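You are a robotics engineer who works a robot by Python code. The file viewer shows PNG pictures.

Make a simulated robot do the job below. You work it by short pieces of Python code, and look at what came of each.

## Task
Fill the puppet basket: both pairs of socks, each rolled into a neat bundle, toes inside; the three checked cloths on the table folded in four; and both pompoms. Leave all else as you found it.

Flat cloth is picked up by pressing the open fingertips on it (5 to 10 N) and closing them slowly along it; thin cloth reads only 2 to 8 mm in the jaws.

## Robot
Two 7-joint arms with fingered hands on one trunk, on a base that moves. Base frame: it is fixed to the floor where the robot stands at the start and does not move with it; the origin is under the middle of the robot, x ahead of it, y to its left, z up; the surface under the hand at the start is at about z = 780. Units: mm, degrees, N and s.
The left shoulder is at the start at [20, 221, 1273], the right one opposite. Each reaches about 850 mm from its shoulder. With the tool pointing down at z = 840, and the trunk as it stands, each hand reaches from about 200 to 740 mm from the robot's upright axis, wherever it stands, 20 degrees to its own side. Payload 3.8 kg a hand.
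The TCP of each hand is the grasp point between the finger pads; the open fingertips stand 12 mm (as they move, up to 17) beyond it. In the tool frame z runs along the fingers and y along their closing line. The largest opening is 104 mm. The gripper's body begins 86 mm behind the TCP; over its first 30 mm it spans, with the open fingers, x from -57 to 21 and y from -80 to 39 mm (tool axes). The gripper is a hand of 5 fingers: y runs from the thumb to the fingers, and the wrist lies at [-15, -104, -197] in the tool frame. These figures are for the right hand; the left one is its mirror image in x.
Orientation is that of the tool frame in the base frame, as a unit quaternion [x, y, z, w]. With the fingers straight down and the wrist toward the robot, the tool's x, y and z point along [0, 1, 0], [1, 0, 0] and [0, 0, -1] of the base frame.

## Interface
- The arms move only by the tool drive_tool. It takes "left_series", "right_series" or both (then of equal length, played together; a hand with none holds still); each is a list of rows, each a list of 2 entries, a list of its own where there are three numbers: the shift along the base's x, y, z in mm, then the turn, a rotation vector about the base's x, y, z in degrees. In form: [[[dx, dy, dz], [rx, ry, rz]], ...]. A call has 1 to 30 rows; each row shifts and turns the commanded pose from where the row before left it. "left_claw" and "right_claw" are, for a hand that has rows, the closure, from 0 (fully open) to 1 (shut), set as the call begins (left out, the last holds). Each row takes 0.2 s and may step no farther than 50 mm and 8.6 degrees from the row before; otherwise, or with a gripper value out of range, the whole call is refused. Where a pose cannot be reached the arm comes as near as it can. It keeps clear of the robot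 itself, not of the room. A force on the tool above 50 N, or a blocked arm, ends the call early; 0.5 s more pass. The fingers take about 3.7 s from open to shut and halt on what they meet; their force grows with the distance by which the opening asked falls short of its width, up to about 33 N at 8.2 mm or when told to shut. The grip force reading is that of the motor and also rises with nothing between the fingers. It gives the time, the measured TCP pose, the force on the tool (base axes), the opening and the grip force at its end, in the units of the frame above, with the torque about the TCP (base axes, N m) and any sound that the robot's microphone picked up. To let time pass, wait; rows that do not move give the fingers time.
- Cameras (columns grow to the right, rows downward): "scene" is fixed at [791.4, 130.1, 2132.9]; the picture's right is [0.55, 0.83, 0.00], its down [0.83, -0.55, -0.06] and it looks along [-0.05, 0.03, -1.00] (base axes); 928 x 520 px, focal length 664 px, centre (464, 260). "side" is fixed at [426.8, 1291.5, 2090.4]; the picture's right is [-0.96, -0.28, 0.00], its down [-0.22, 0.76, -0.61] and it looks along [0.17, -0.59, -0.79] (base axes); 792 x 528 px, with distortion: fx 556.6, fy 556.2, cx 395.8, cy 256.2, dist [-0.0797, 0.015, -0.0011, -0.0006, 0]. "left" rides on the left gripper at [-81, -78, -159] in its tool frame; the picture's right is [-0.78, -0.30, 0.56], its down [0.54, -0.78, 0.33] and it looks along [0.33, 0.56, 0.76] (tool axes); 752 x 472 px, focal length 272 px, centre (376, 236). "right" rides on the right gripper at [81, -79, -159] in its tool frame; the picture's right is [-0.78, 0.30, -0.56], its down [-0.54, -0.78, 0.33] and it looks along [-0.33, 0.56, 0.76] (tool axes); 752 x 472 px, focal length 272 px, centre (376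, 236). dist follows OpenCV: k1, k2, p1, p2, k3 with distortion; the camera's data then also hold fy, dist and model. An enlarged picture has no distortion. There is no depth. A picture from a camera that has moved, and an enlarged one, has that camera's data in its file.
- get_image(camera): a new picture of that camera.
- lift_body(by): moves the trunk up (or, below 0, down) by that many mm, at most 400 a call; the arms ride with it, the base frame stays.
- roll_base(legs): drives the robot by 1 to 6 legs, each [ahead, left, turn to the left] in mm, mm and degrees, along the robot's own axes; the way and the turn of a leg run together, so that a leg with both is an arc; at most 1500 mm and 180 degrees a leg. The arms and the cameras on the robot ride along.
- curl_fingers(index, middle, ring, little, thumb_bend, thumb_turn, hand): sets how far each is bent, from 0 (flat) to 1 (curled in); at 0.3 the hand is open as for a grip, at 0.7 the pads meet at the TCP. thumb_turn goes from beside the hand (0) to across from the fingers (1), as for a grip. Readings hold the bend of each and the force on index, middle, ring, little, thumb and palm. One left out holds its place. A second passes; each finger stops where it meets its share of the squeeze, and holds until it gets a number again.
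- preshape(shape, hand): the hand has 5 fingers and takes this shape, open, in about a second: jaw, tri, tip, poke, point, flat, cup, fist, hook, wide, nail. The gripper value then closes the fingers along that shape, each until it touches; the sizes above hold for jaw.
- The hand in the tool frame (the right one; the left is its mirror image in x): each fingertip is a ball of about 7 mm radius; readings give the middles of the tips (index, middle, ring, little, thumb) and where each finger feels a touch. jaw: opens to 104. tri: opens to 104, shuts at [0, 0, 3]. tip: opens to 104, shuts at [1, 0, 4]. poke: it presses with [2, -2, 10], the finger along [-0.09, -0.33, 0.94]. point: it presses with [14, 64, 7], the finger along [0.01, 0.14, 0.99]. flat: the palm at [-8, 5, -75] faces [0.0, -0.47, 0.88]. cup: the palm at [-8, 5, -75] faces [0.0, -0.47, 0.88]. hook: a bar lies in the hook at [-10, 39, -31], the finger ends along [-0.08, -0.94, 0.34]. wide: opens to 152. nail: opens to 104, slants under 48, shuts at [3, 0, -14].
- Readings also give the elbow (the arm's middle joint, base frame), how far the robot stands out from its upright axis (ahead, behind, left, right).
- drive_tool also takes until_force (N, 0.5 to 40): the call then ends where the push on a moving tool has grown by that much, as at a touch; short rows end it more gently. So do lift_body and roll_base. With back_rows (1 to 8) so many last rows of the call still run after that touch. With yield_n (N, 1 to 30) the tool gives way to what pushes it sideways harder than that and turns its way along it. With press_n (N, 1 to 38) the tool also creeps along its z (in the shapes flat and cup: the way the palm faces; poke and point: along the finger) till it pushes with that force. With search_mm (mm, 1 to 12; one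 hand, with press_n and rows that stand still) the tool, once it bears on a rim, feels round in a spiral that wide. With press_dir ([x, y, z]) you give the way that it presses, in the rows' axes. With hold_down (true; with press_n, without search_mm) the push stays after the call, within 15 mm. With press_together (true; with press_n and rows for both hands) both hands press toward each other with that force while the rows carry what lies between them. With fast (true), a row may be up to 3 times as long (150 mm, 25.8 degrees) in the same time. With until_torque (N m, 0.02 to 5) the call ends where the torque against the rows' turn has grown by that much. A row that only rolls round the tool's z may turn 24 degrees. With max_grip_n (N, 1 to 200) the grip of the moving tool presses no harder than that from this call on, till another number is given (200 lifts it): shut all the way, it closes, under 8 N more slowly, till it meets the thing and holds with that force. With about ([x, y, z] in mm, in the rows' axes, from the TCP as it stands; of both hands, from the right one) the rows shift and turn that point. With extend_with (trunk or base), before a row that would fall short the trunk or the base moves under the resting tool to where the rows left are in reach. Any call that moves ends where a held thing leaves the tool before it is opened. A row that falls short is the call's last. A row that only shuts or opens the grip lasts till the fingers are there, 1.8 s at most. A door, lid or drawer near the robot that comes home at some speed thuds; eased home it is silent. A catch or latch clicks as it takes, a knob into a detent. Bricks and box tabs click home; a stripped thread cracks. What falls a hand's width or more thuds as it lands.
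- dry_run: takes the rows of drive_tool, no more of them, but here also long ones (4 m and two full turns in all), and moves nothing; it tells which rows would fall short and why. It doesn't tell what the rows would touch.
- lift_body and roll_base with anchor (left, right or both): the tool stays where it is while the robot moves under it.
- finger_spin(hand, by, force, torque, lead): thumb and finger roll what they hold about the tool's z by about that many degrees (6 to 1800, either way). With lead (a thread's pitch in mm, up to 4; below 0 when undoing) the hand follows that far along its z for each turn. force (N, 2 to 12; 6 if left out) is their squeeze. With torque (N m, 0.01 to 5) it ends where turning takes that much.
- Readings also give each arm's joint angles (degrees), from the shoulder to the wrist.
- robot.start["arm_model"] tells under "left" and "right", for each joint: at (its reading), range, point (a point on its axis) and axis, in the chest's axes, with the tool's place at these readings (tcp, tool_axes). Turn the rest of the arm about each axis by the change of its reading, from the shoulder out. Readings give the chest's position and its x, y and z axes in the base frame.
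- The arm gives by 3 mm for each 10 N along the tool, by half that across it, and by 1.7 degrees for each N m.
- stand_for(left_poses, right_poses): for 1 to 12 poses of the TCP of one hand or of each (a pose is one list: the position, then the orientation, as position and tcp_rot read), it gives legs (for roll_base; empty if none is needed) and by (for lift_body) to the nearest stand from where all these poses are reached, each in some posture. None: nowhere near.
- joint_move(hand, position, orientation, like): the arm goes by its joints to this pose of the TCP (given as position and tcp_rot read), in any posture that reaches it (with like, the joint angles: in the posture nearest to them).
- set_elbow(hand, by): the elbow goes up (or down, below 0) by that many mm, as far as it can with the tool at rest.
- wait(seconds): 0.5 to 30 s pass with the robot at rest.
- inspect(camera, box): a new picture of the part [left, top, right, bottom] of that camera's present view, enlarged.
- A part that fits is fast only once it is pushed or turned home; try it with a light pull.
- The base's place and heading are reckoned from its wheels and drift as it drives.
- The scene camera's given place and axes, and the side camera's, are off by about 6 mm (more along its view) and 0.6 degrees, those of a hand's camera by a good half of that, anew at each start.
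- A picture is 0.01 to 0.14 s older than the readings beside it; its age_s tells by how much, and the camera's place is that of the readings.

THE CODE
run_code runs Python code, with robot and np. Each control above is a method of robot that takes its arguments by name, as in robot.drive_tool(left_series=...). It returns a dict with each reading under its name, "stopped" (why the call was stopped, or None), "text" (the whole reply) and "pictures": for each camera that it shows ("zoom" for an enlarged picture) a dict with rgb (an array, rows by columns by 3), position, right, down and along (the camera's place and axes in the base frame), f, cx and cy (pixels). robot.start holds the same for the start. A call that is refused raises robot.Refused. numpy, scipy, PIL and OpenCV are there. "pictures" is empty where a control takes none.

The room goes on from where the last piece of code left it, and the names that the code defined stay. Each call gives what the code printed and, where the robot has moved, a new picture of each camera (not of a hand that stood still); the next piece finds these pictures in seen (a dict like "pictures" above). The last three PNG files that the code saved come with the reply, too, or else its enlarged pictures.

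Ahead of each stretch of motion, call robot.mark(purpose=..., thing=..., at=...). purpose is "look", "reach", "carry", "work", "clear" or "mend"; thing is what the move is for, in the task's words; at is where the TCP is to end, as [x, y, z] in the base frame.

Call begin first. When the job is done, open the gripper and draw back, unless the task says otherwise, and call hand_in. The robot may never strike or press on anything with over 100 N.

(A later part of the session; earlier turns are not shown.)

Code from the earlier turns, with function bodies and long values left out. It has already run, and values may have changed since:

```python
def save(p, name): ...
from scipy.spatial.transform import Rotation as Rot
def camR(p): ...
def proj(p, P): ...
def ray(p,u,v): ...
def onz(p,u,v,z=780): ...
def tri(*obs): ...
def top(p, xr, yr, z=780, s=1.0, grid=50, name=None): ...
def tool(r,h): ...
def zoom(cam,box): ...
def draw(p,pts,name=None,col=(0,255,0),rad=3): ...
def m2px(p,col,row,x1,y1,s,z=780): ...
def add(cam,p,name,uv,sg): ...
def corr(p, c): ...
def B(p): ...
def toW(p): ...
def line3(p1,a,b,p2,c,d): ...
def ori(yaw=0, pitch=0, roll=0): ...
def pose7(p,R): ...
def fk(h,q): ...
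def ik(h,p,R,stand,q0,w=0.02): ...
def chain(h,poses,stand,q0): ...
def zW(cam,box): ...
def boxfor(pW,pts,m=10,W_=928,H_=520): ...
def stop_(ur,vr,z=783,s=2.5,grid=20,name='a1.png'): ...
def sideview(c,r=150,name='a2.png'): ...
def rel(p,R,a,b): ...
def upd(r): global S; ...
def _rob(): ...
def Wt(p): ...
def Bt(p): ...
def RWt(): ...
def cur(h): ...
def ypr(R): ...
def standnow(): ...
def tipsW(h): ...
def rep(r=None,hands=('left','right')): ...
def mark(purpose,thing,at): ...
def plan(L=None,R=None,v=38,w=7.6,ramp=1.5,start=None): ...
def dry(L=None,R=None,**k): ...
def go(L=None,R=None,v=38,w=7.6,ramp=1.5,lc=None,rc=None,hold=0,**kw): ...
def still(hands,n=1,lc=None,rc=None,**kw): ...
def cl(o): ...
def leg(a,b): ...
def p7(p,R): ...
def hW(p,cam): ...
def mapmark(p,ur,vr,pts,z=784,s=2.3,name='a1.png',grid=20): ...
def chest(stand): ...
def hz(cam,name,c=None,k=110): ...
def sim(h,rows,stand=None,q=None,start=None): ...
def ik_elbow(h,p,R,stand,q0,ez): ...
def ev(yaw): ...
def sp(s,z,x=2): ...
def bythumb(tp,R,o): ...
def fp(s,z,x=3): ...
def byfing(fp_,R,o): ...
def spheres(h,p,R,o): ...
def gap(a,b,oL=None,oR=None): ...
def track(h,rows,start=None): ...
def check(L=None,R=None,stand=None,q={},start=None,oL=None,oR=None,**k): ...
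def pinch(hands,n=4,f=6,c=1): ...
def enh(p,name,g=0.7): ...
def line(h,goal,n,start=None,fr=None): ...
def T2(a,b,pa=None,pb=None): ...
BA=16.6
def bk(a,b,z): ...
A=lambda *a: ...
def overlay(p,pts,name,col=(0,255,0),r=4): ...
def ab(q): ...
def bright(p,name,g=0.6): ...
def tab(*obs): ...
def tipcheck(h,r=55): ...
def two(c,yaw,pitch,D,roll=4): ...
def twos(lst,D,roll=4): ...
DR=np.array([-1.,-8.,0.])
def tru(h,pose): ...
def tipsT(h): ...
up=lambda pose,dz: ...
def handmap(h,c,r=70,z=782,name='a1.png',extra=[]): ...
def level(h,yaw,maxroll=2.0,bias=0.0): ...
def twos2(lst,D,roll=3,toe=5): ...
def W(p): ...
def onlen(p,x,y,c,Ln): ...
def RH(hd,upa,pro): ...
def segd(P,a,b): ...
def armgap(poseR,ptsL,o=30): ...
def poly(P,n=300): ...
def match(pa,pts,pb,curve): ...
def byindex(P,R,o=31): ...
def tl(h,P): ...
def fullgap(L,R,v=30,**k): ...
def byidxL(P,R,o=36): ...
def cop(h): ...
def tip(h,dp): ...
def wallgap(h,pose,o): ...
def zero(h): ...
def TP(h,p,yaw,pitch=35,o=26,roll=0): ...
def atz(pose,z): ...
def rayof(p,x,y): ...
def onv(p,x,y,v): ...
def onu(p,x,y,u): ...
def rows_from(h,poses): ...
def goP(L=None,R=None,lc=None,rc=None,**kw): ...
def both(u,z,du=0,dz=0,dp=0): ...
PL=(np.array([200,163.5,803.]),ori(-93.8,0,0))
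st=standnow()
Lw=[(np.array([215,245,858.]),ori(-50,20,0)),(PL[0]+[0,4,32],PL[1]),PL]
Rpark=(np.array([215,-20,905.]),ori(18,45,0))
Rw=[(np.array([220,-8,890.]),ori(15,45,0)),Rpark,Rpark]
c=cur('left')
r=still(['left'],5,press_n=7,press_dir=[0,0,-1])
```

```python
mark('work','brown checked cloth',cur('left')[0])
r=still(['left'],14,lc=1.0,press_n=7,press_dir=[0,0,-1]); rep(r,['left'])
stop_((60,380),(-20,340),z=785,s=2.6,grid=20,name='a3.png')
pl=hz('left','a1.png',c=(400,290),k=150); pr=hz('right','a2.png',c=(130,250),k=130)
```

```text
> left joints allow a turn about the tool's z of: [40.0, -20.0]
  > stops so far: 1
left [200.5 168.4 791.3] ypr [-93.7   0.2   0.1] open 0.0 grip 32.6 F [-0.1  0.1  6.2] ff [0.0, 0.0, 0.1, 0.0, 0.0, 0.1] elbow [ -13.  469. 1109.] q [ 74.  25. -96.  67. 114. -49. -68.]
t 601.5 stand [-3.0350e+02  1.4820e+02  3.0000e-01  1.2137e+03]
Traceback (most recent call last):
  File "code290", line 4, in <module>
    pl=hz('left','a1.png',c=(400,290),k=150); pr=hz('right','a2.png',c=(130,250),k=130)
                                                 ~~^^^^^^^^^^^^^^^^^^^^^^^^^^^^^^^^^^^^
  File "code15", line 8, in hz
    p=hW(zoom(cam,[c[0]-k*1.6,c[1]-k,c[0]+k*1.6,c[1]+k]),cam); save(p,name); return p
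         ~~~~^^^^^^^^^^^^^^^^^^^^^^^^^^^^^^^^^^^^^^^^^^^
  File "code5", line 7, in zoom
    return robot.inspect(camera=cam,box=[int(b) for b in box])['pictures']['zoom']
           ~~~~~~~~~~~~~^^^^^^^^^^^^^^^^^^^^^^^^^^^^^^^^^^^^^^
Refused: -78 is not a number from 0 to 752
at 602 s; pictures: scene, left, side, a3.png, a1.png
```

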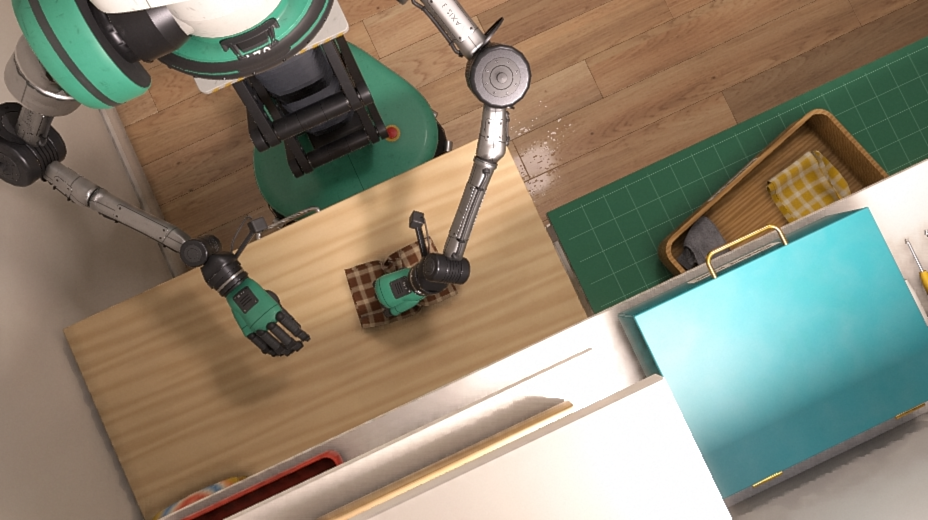

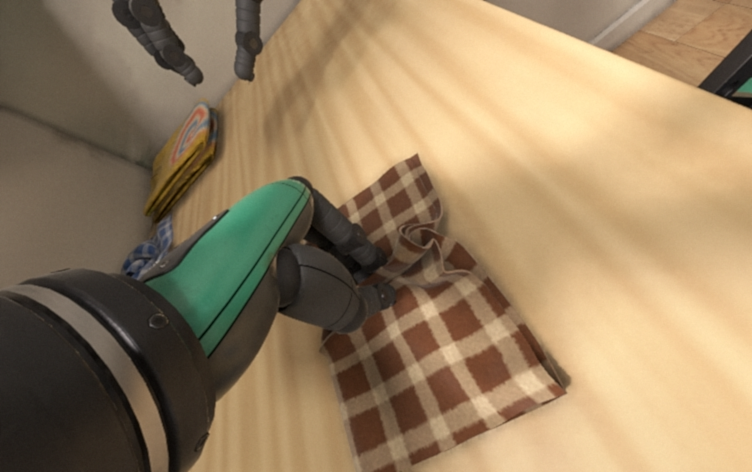

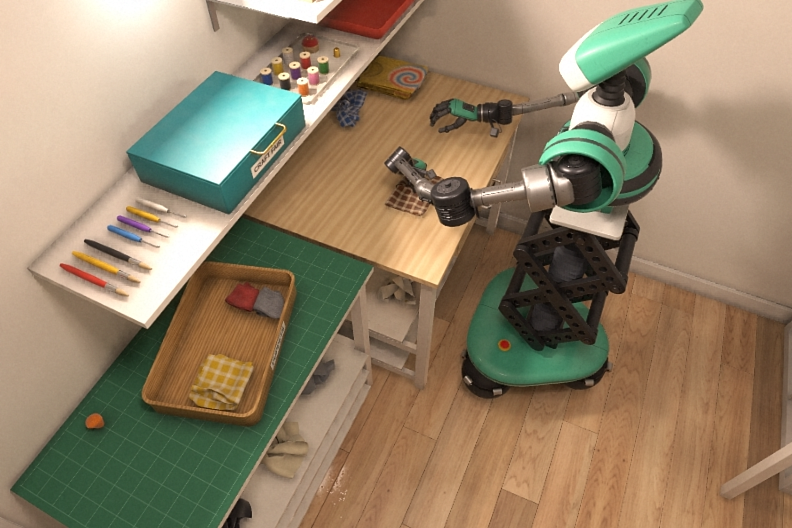

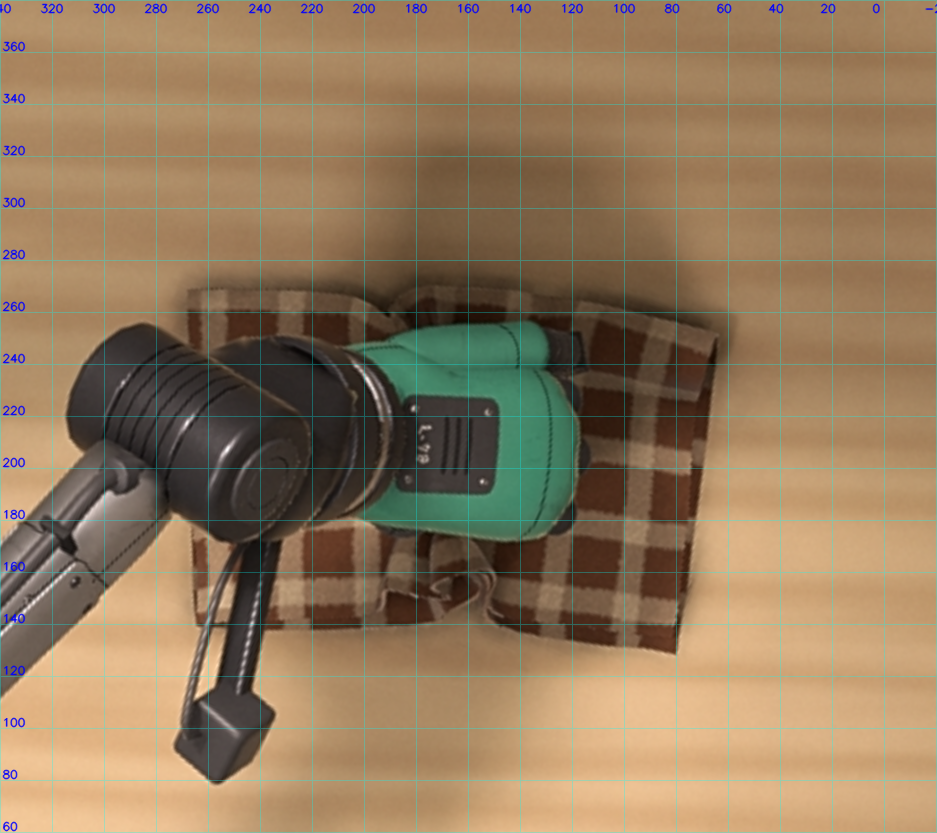

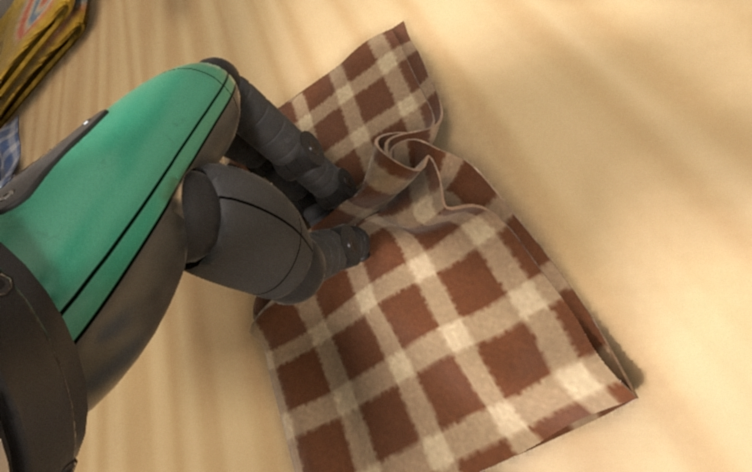

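```python
c=cur('left')
mark('work','brown checked cloth',c[0]+[0,0,135])
r=go(L=[(c[0]+[0,0,30],c[1]),(c[0]+[0,0,135],c[1])],v=18); rep(r,['left'])
pl=hz('left','a1.png',c=(400,300),k=150); pr=hz('right','a2.png',c=(210,200),k=130)
ps=sideview((200,165,860),120,name='a3.png')
```

```text
> left joints allow a turn about the tool's z of: [110.0, -210.0]
  > stops so far: 1
left [199.1 169.1 923.1] ypr [-93.6   0.1   0. ] open 0.0 grip 32.9 F [ 0.2  0.5 -0.3] ff [0.1, 0.0, 0.0, 0.1, 0.0, 0.0] elbow [ -10.  501. 1173.] q [ 87.  32. -94.  81. 115. -56. -55.]
t 604.2 stand [-3.0350e+02  1.4810e+02  3.0000e-01  1.2136e+03]
at 605 s; pictures: scene, left, side, a1.png, a2.png, a3.png
```

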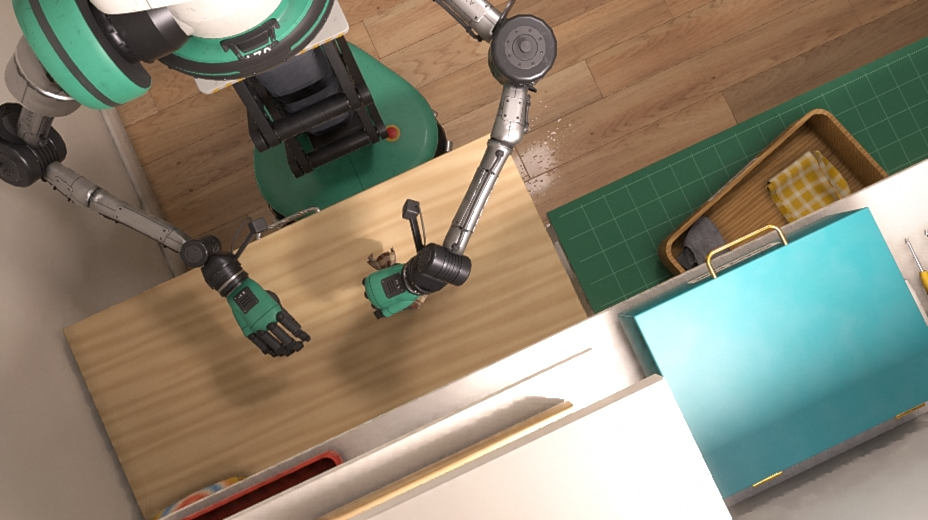

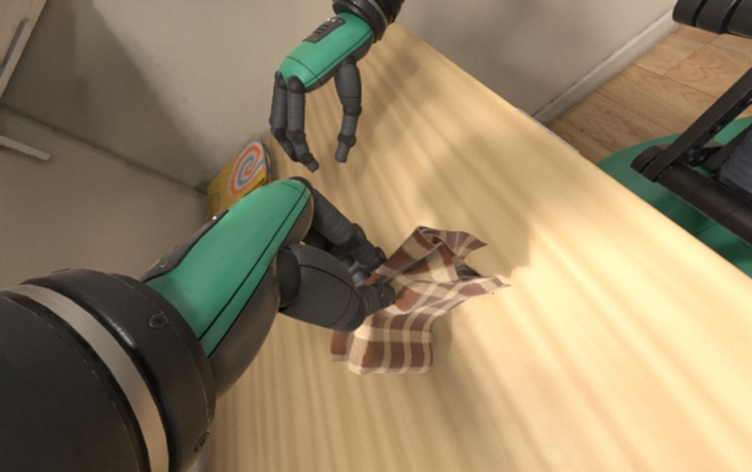

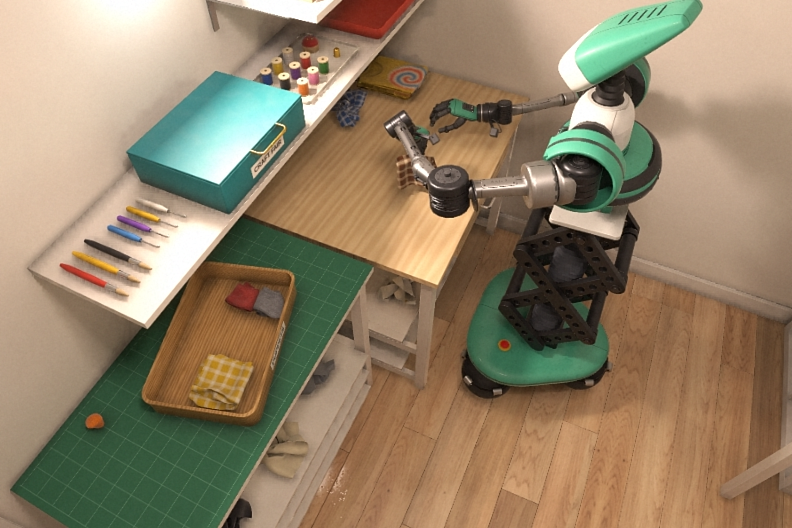

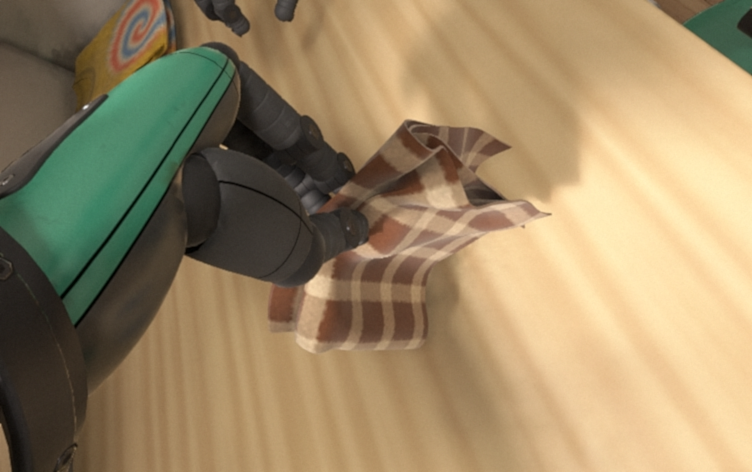

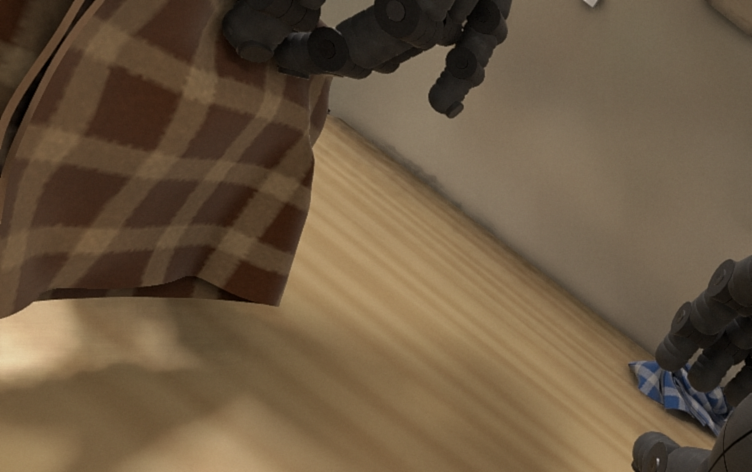

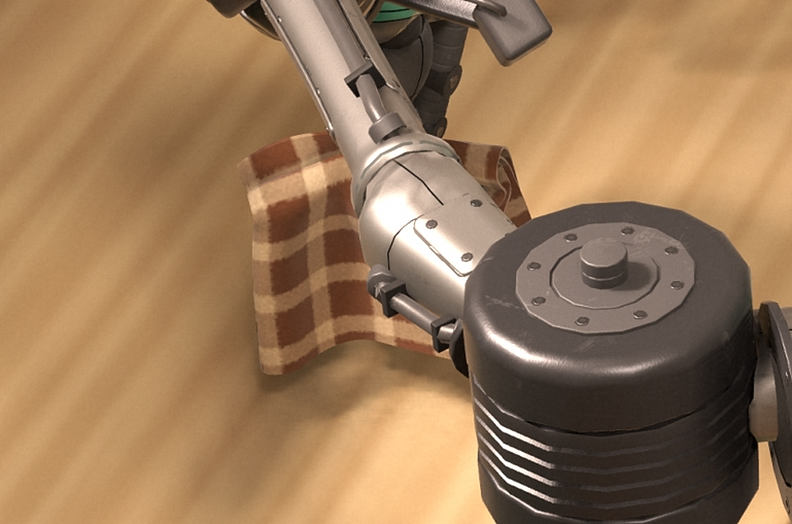

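```python
st=standnow(); stB=(-205,790,0,st[3])
def BP(a,b,z,p,yaw=BA): return (np.array(bk(a,b,z),float),ori(yaw,p,0))
bb=-18
arr=BP(-70,bb,1000,26)
rel=np.array([stB[0]-st[0],stB[1]-st[1],0])
carry=(arr[0]-rel,arr[1]); print(carry[0])
Lw=[(np.array([225,190,965.]),ori(-45,12,0)),carry]
print(check(L=Lw,oL=0)); r=dry(L=Lw)
layB=[BP(0,bb,948,20),BP(80,bb,922,14),BP(98,bb,910,9),BP(58,bb,893,7),BP(22,bb,862,9),BP(-10,bb,828,13),BP(-36,bb,806,16)]
print(check(L=layB,stand=stB,start={'left':arr},oL=0))
print([round(float(wallgap('left',p,0)),0) if np.isscalar(wallgap('left',p,0)) else wallgap('left',p,0) for p in layB])
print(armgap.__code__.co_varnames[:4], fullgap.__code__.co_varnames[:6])
cR=cur('right'); print('right at basket',cR[0]+rel, ab(cR[0]+rel))
```

```text
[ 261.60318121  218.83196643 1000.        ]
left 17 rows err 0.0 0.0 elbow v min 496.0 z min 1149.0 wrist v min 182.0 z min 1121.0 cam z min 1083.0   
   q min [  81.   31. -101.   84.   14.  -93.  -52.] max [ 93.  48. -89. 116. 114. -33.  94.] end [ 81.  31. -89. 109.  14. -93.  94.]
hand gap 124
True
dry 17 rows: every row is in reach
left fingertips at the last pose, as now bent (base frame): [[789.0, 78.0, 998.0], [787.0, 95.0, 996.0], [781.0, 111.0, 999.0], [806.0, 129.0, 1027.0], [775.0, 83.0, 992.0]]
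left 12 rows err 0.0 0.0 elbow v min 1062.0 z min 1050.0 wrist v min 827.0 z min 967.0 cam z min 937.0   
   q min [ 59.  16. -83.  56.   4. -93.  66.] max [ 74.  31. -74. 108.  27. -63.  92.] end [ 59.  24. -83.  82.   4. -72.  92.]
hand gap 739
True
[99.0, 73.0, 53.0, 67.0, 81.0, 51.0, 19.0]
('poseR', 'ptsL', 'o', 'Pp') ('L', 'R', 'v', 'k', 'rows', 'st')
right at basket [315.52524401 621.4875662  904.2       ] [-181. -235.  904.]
at 606 s; pictures: scene, side
```

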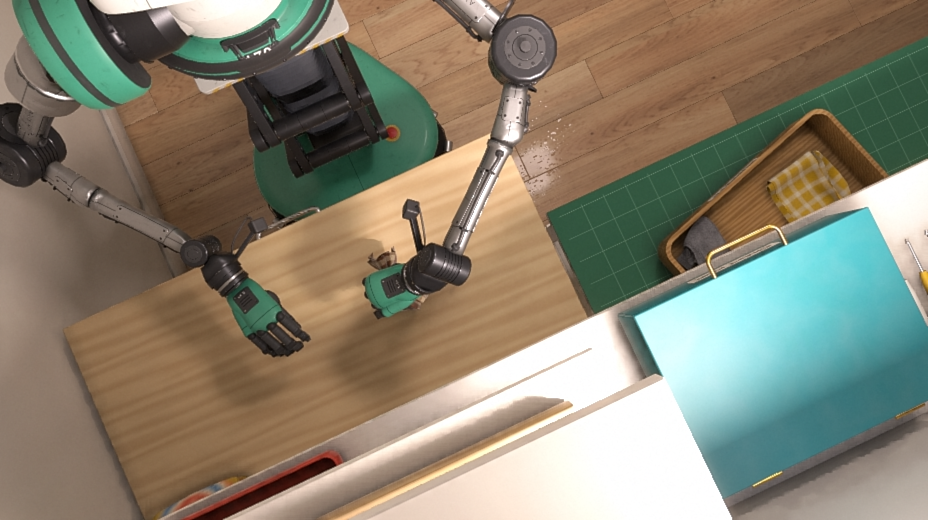

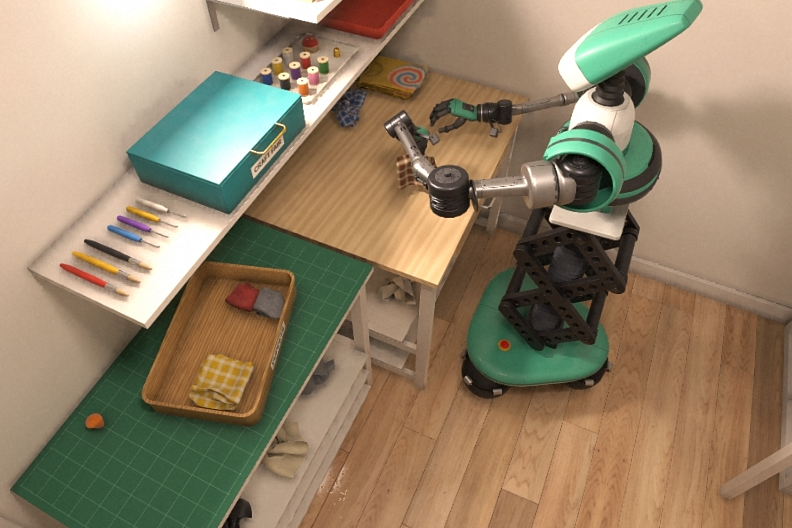

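```python
mark('carry','brown checked cloth',layB[-1][0])
r=go(L=Lw,v=30,w=7); rep(r,['left'])
st=standnow()
p1=(-297,640,0)
r=robot.roll_base(legs=[leg(st[:3],p1),leg(p1,stB[:3])]); upd(r); rep(r)
tipcheck('right')
ps=sideview((420,880,850),230,name='a3.png')
```

```text
> left joints allow a turn about the tool's z of: [250.0, -80.0]
  > stops so far: 1
left [ 261.5  220.  1000.2] ypr [16.3 25.6  0.2] open 0.0 grip 32.8 F [-0.7 -0.7 -1.1] ff [0.1, 0.0, 0.0, 0.0, 0.0, 0.0] elbow [  -9.  498. 1167.] q [ 85.  31. -93. 109.  18. -92.  97.]
t 609.7 stand [-3.0350e+02  1.4820e+02  3.0000e-01  1.2139e+03]
  > stops so far: 1
left [362.2 852.9 999.9] ypr [16.  26.   0.2] open 0.0 grip 33.6 F [-0.9 -0.8 -1. ] ff [0.0, 0.0, 0.0, 0.0, 0.0, 0.0] elbow [  93. 1132. 1167.] q [ 85.  31. -94. 109.  17. -92.  97.]
right [316.9 613.7 904. ] ypr [17.9 44.9  0.1] open 24.7 grip 0.0 F [-0.3  0.2 -0.3] ff [0.0, 0.0, 0.0, 0.1, 0.0, 0.0] elbow [-148.  346. 1016.] q [   3.   51.  -29.  117.  144.   21. -100.]
t 614.5 stand [-2.025e+02  7.830e+02  4.000e-01  1.214e+03]
at 615 s; pictures: scene, right, left, side, a1.png, a2.png, a3.png
```

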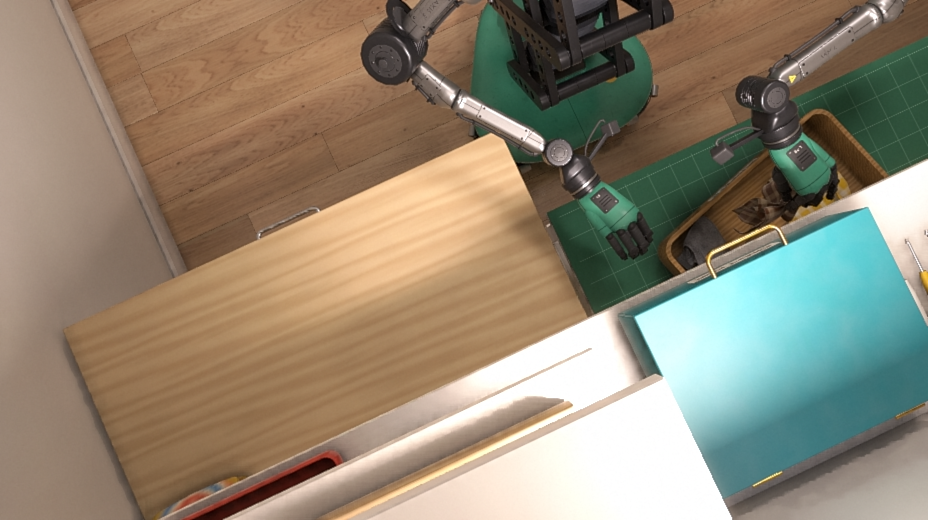

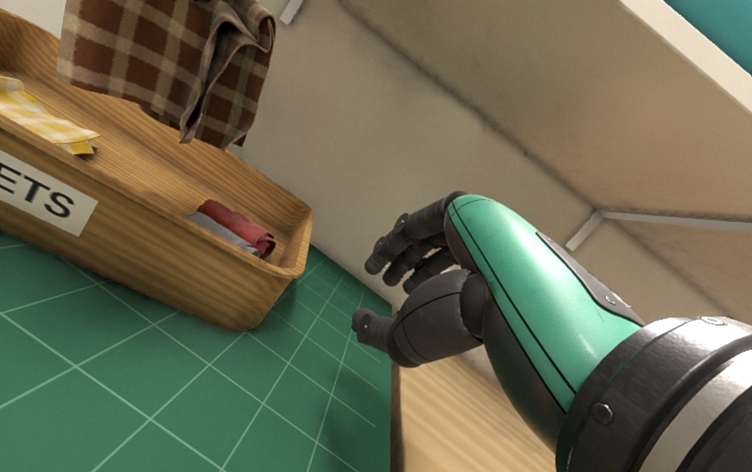

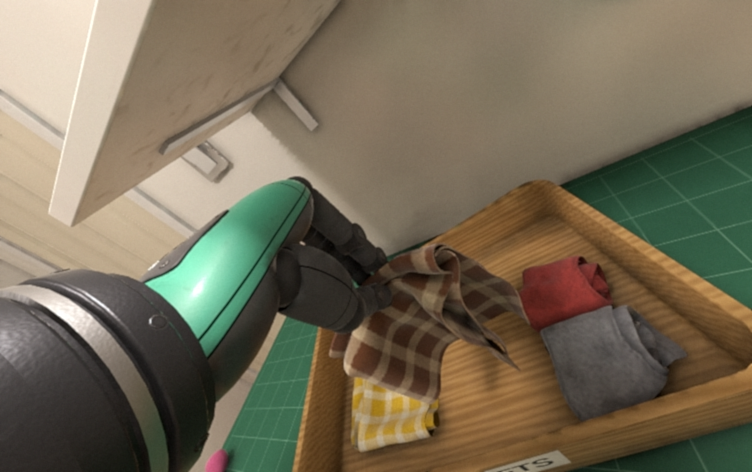

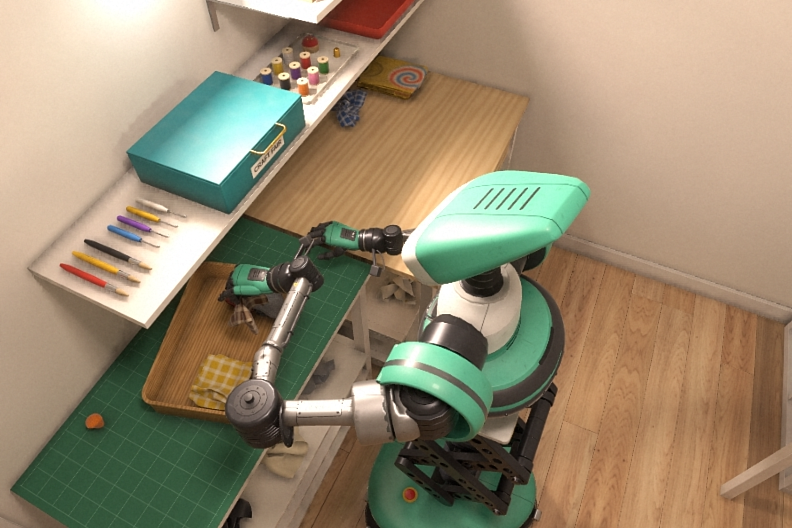

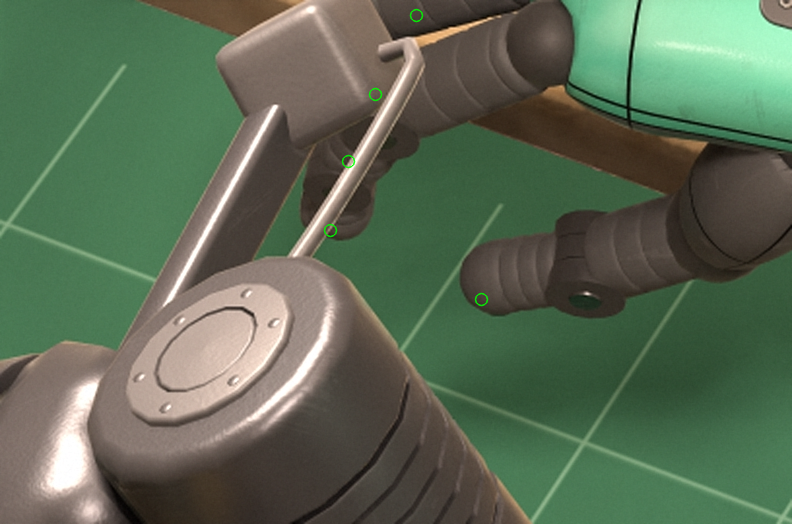

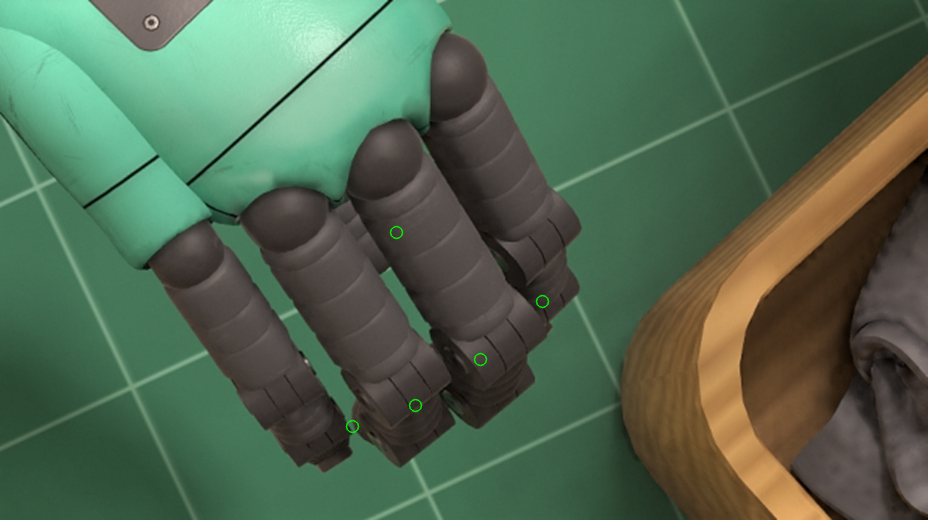

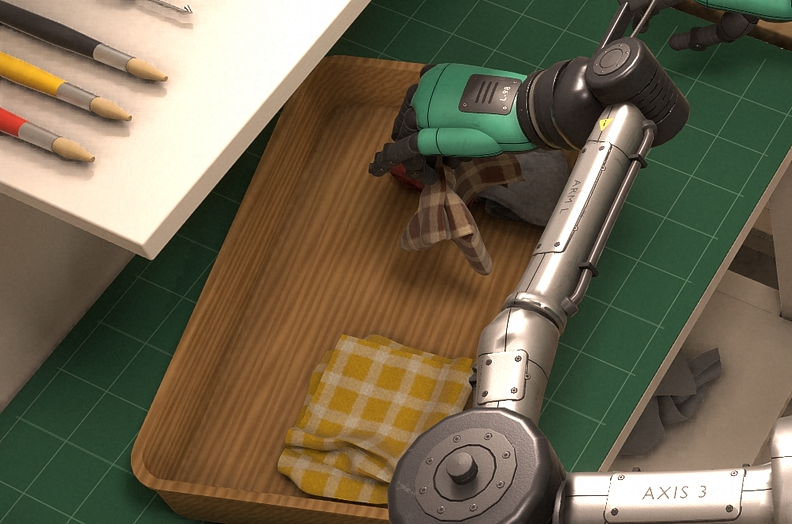

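```python
pl=hz('left','a1.png',c=(500,330),k=140)
for nm,(x,y) in dict(yel_r_near=(437,433),yel_r_far=(438,402),grey_l_near=(580,421),grey_l_far=(541,332),red_l_far=(524,272),red_l_near=(530,322)).items():
    p=hW(seen['left'],'left'); print(nm,ab(onz(p,x,y,800)))
pr=hz('right','a2.png',c=(160,100),k=98)
print(DR, ab(cur('left')[0]))
ps=sideview((365,850,940),100,name='a3.png')
```

```text
yel_r_near [-90.  54. 800.]
yel_r_far [-61.  45. 800.]
grey_l_near [-116.  -81.  800.]
grey_l_far [-33. -92. 800.]
red_l_far [  48. -114.  800.]
red_l_near [-18. -88. 800.]
[-9. -7.  0.] [ -70.  -26. 1000.]
at 615 s; pictures: a1.png, a2.png, a3.png
```

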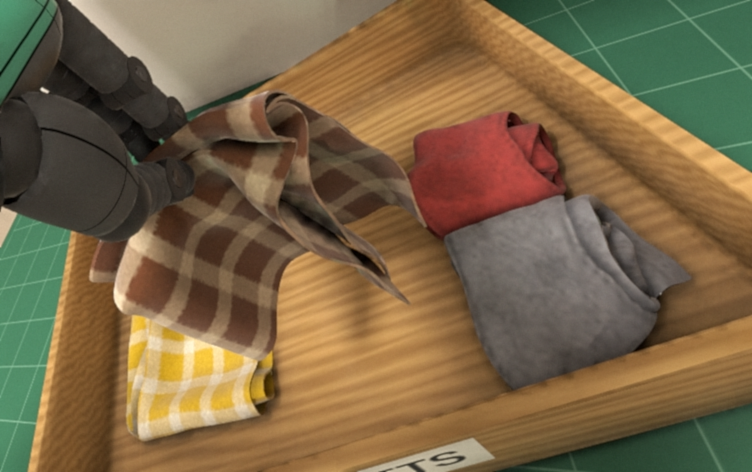

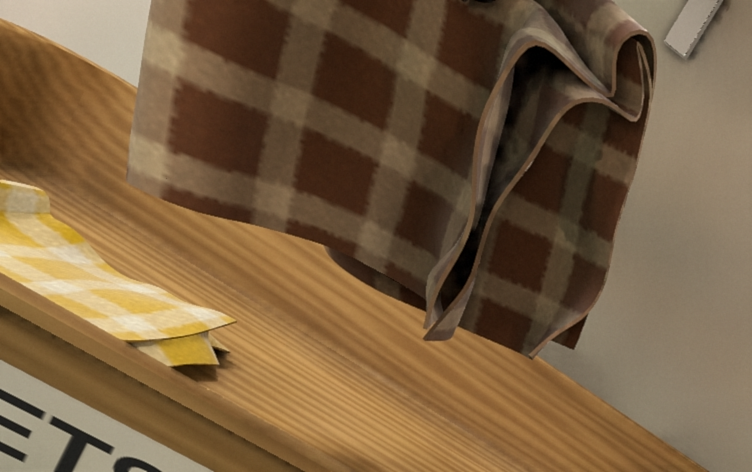

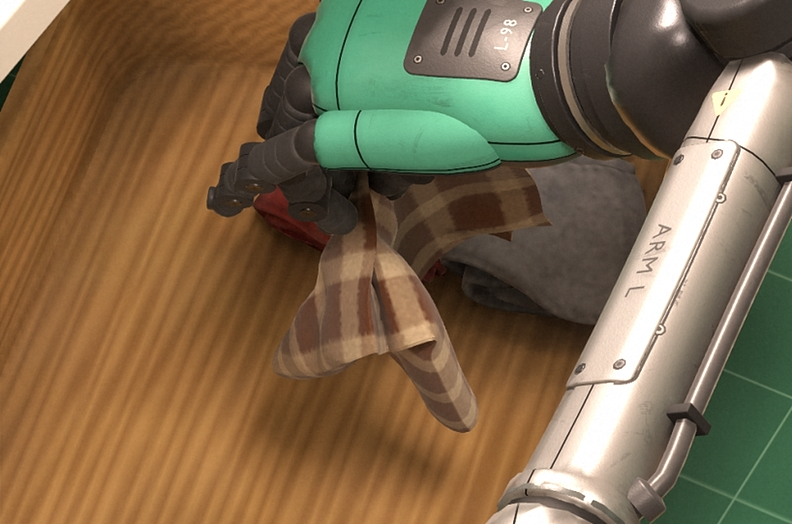

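```python
c=cur('left')[0]; c0=ab(c)
def rel(x): 
    P,e=x; return ab(P)-c0, e
print('T left',rel(tri((pl,268,358),(ps,470,428))),rel(tri((pr,128,180),(ps,470,428))))
print('T right',rel(tri((pl,408,302),(ps,550,222))),rel(tri((pr,425,340),(ps,550,222))))
print('F right',rel(tri((pl,425,228),(pr,532,357))),rel(tri((pl,425,228),(pr,575,348))))
for z in (875,885,895): print('F left',ab(onz(ps,278,372,z))-c0, 'T mid',ab(onz(pl,300,255,z))-c0,'F mid',ab(onz(pl,385,205,z))-c0)
print('spine left',rel(tri((pl,118,305),(ps,437,342))), 'spine right',rel(tri((pl,272,92),(pr,640,35))))
```

```text
T left (array([ -27.,   33., -117.]), [4.7, 4.7]) (array([ -25.,   35., -117.]), [3.4, 3.4])
T right (array([-40., -46., -94.]), [4.0, 4.0]) (array([ -34.,  -52., -106.]), [3.7, 3.7])
F right (array([-14., -69., -98.]), [2.9, 2.9]) (array([-21., -75., -86.]), [8.2, 8.2])
F left [  60.   14. -125.] T mid [  17.    4. -125.] F mid [  23.  -52. -125.]
F left [  56.   19. -115.] T mid [  10.    0. -115.] F mid [  16.  -53. -115.]
F left [  52.   25. -105.] T mid [   3.   -4. -105.] F mid [   9.  -55. -105.]
spine left (array([-36.,  50., -24.]), [2.2, 2.2]) spine right (array([-16., -51.,  10.]), [1.4, 1.4])
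at 615 s; pictures: none, as the robot has not moved
```

```python
bb=-19
lay1=[BP(-5,bb,950,20),BP(70,bb,924,14),BP(96,bb,908,9),BP(66,bb,892,7),BP(30,bb,880,8)]
mark('carry','brown checked cloth',BP(-36,bb,806,16)[0])
r=go(L=lay1,v=20); rep(r,['left'])
pl=hz('left','a1.png',c=(430,290),k=120)
ps=sideview(bk(40,bb,830),120,name='a3.png')
```

```text
> left joints allow a turn about the tool's z of: [50.0, -60.0]
  > stops so far: 1
left [456.  889.2 879.9] ypr [16.6  7.9 -0.1] open 0.0 grip 33.0 F [-0.2  0.2 -0.5] ff [0.0, 0.1, 0.0, 0.0, 0.1, 0.0] elbow [  99. 1095. 1131.] q [ 78.  23. -91.  72.  32. -66.  82.]
t 618.3 stand [-2.0260e+02  7.8290e+02  4.0000e-01  1.2138e+03]
at 618 s; pictures: scene, left, side, a1.png, a3.png
```

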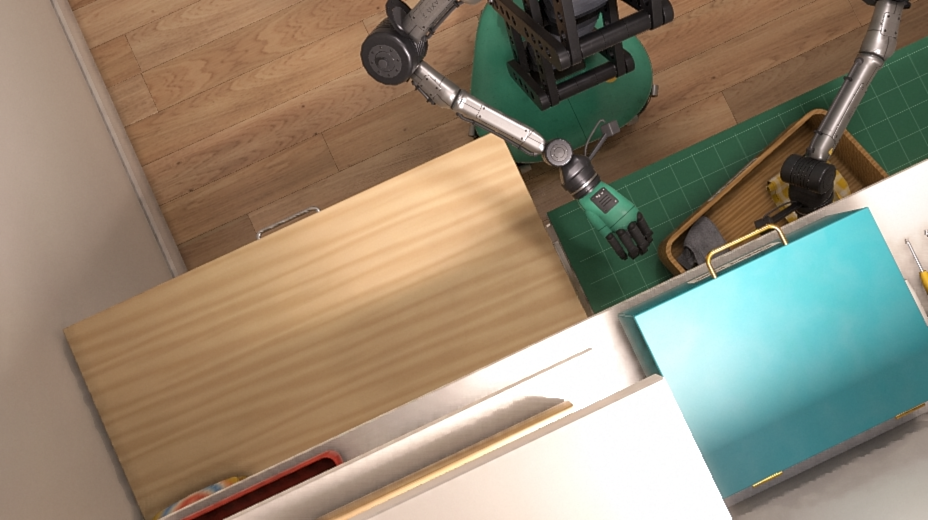

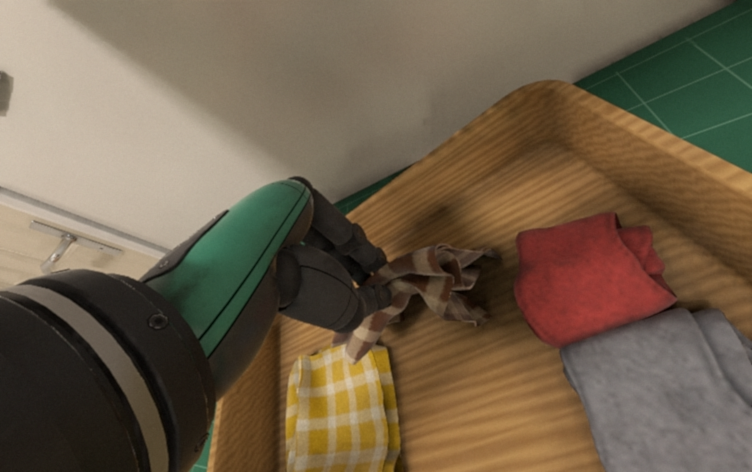

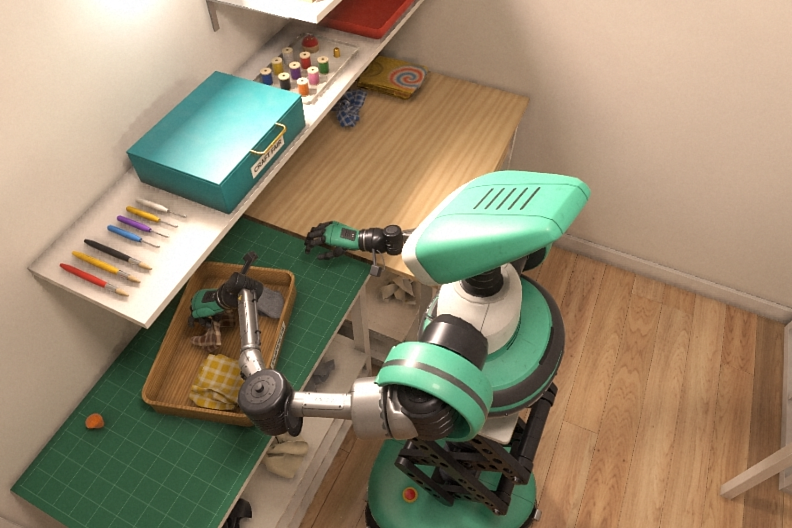

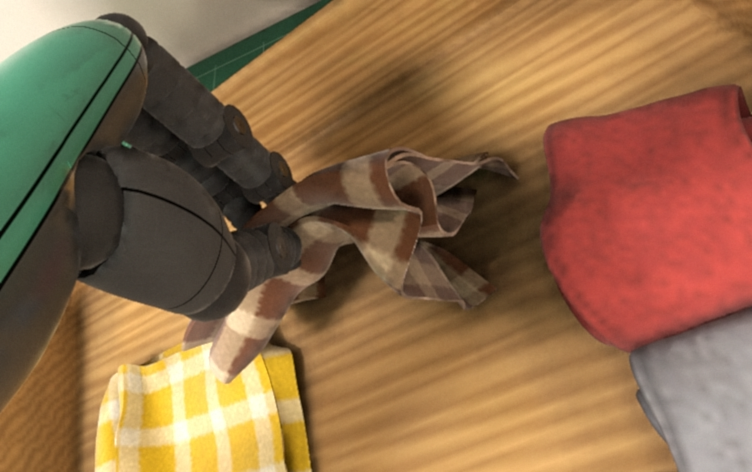

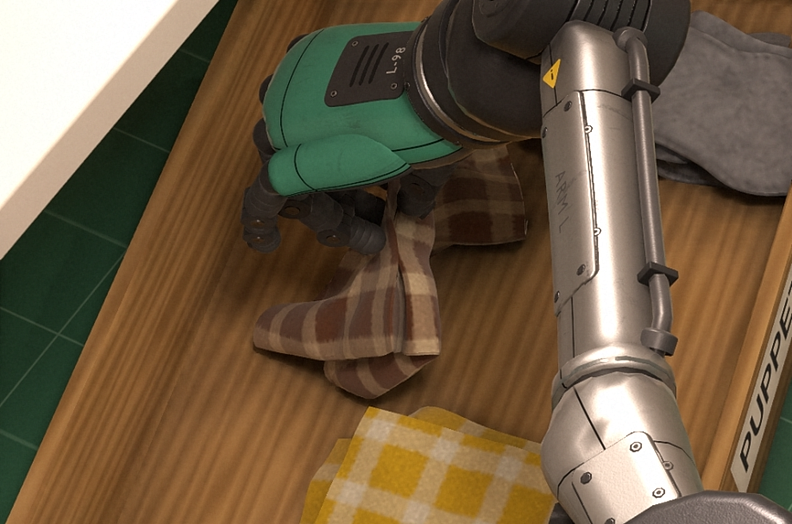

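```python
aax=np.array([np.cos(np.radians(BA)),np.sin(np.radians(BA)),0])
def BPr(a,b,z,p,rl): 
    q=BP(a,b,z,p); return (q[0],Rot.from_rotvec(aax*np.radians(rl))*q[1])
lay2=[BPr(18,-13,870,9,7),BPr(-8,-4,863,11,10)]
r=go(L=lay2,v=14); rep(r,['left'])
pl=hz('left','a1.png',c=(430,290),k=120)
ps=sideview(bk(20,bb,820),120,name='a3.png')
```

```text
> left joints allow a turn about the tool's z of: [120.0, -60.0]
  > stops so far: 1
left [415.5 891.2 862.9] ypr [14.6 11.2 10.3] open 0.0 grip 32.6 F [-0.4  0.1 -0.5] ff [0.0, 0.1, 0.0, 0.0, 0.0, 0.1] elbow [  99. 1092. 1130.] q [ 78.  23. -97.  79.  26. -76.  85.]
t 619.9 stand [-2.0260e+02  7.8290e+02  4.0000e-01  1.2141e+03]
at 620 s; pictures: scene, left, side, a1.png, a3.png
```

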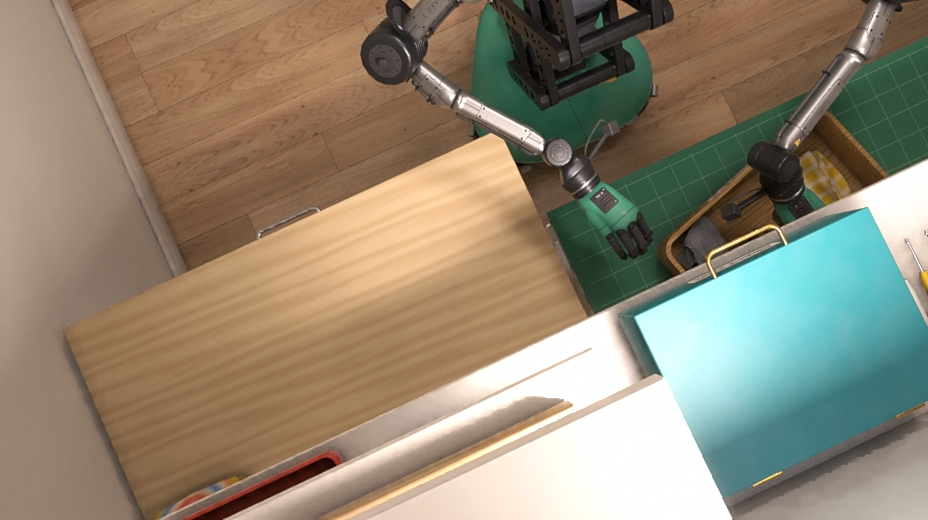

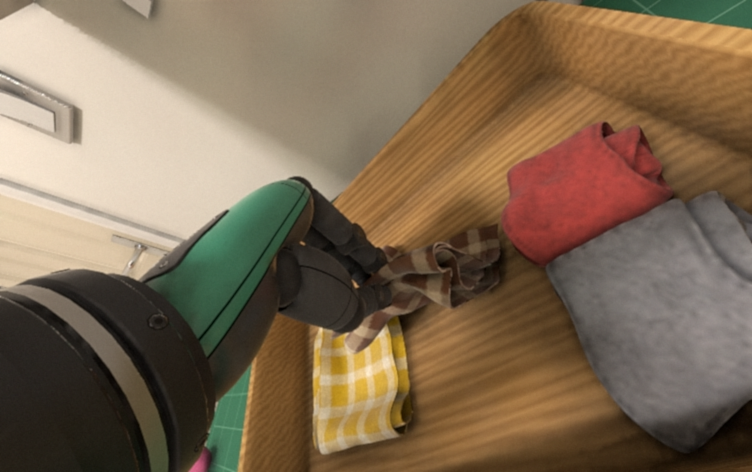

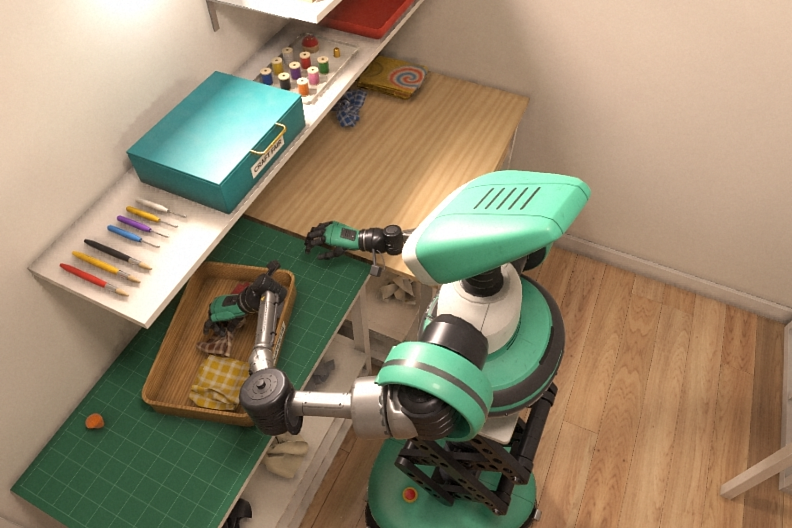

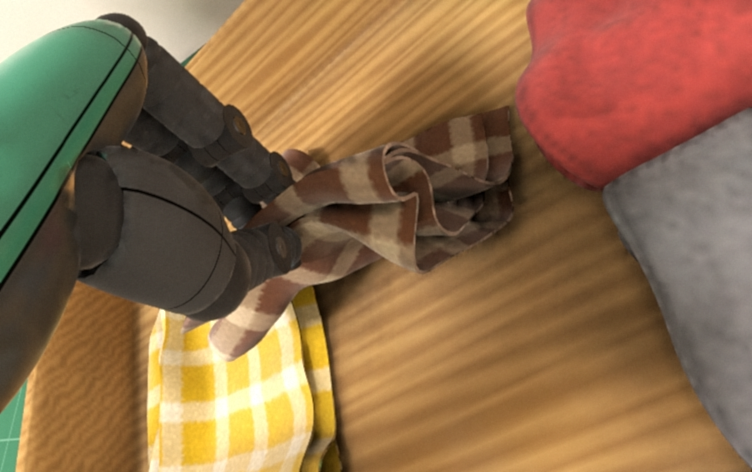

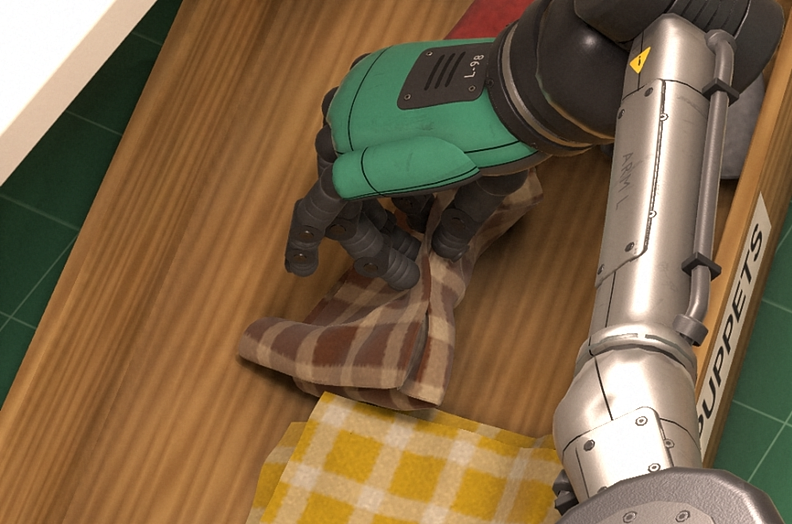

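```python
lay3=[BPr(-24,-10,848,12,6),BPr(-37,-18,826,13,2),BPr(-45,-24,808,10,0)]
print([round(float(wallgap('left',p,0))) for p in lay3], wallgap('left',BP(-46,-24,807,8),22))
r=go(L=lay3,v=12); rep(r,['left'])
pl=hz('left','a1.png',c=(430,290),k=120)
ps=sideview(bk(0,bb,810),120,name='a3.png')
```

```text
[50, 25, 15] 13
  > left joints allow a turn about the tool's z of: [60.0, -80.0]
  > stops so far: 1
left [386.3 862.9 808.7] ypr [16.6  9.7  0.2] open 0.0 grip 33.3 F [-0.3  0.5  0.4] ff [0.0, 0.0, 0.0, 0.0, 0.0, 0.1] elbow [  87. 1098. 1100.] q [ 72.  24. -98.  82.  21. -70.  97.]
t 622.0 stand [-2.0260e+02  7.8290e+02  4.0000e-01  1.2137e+03]
at 622 s; pictures: scene, left, side, a1.png, a3.png
```

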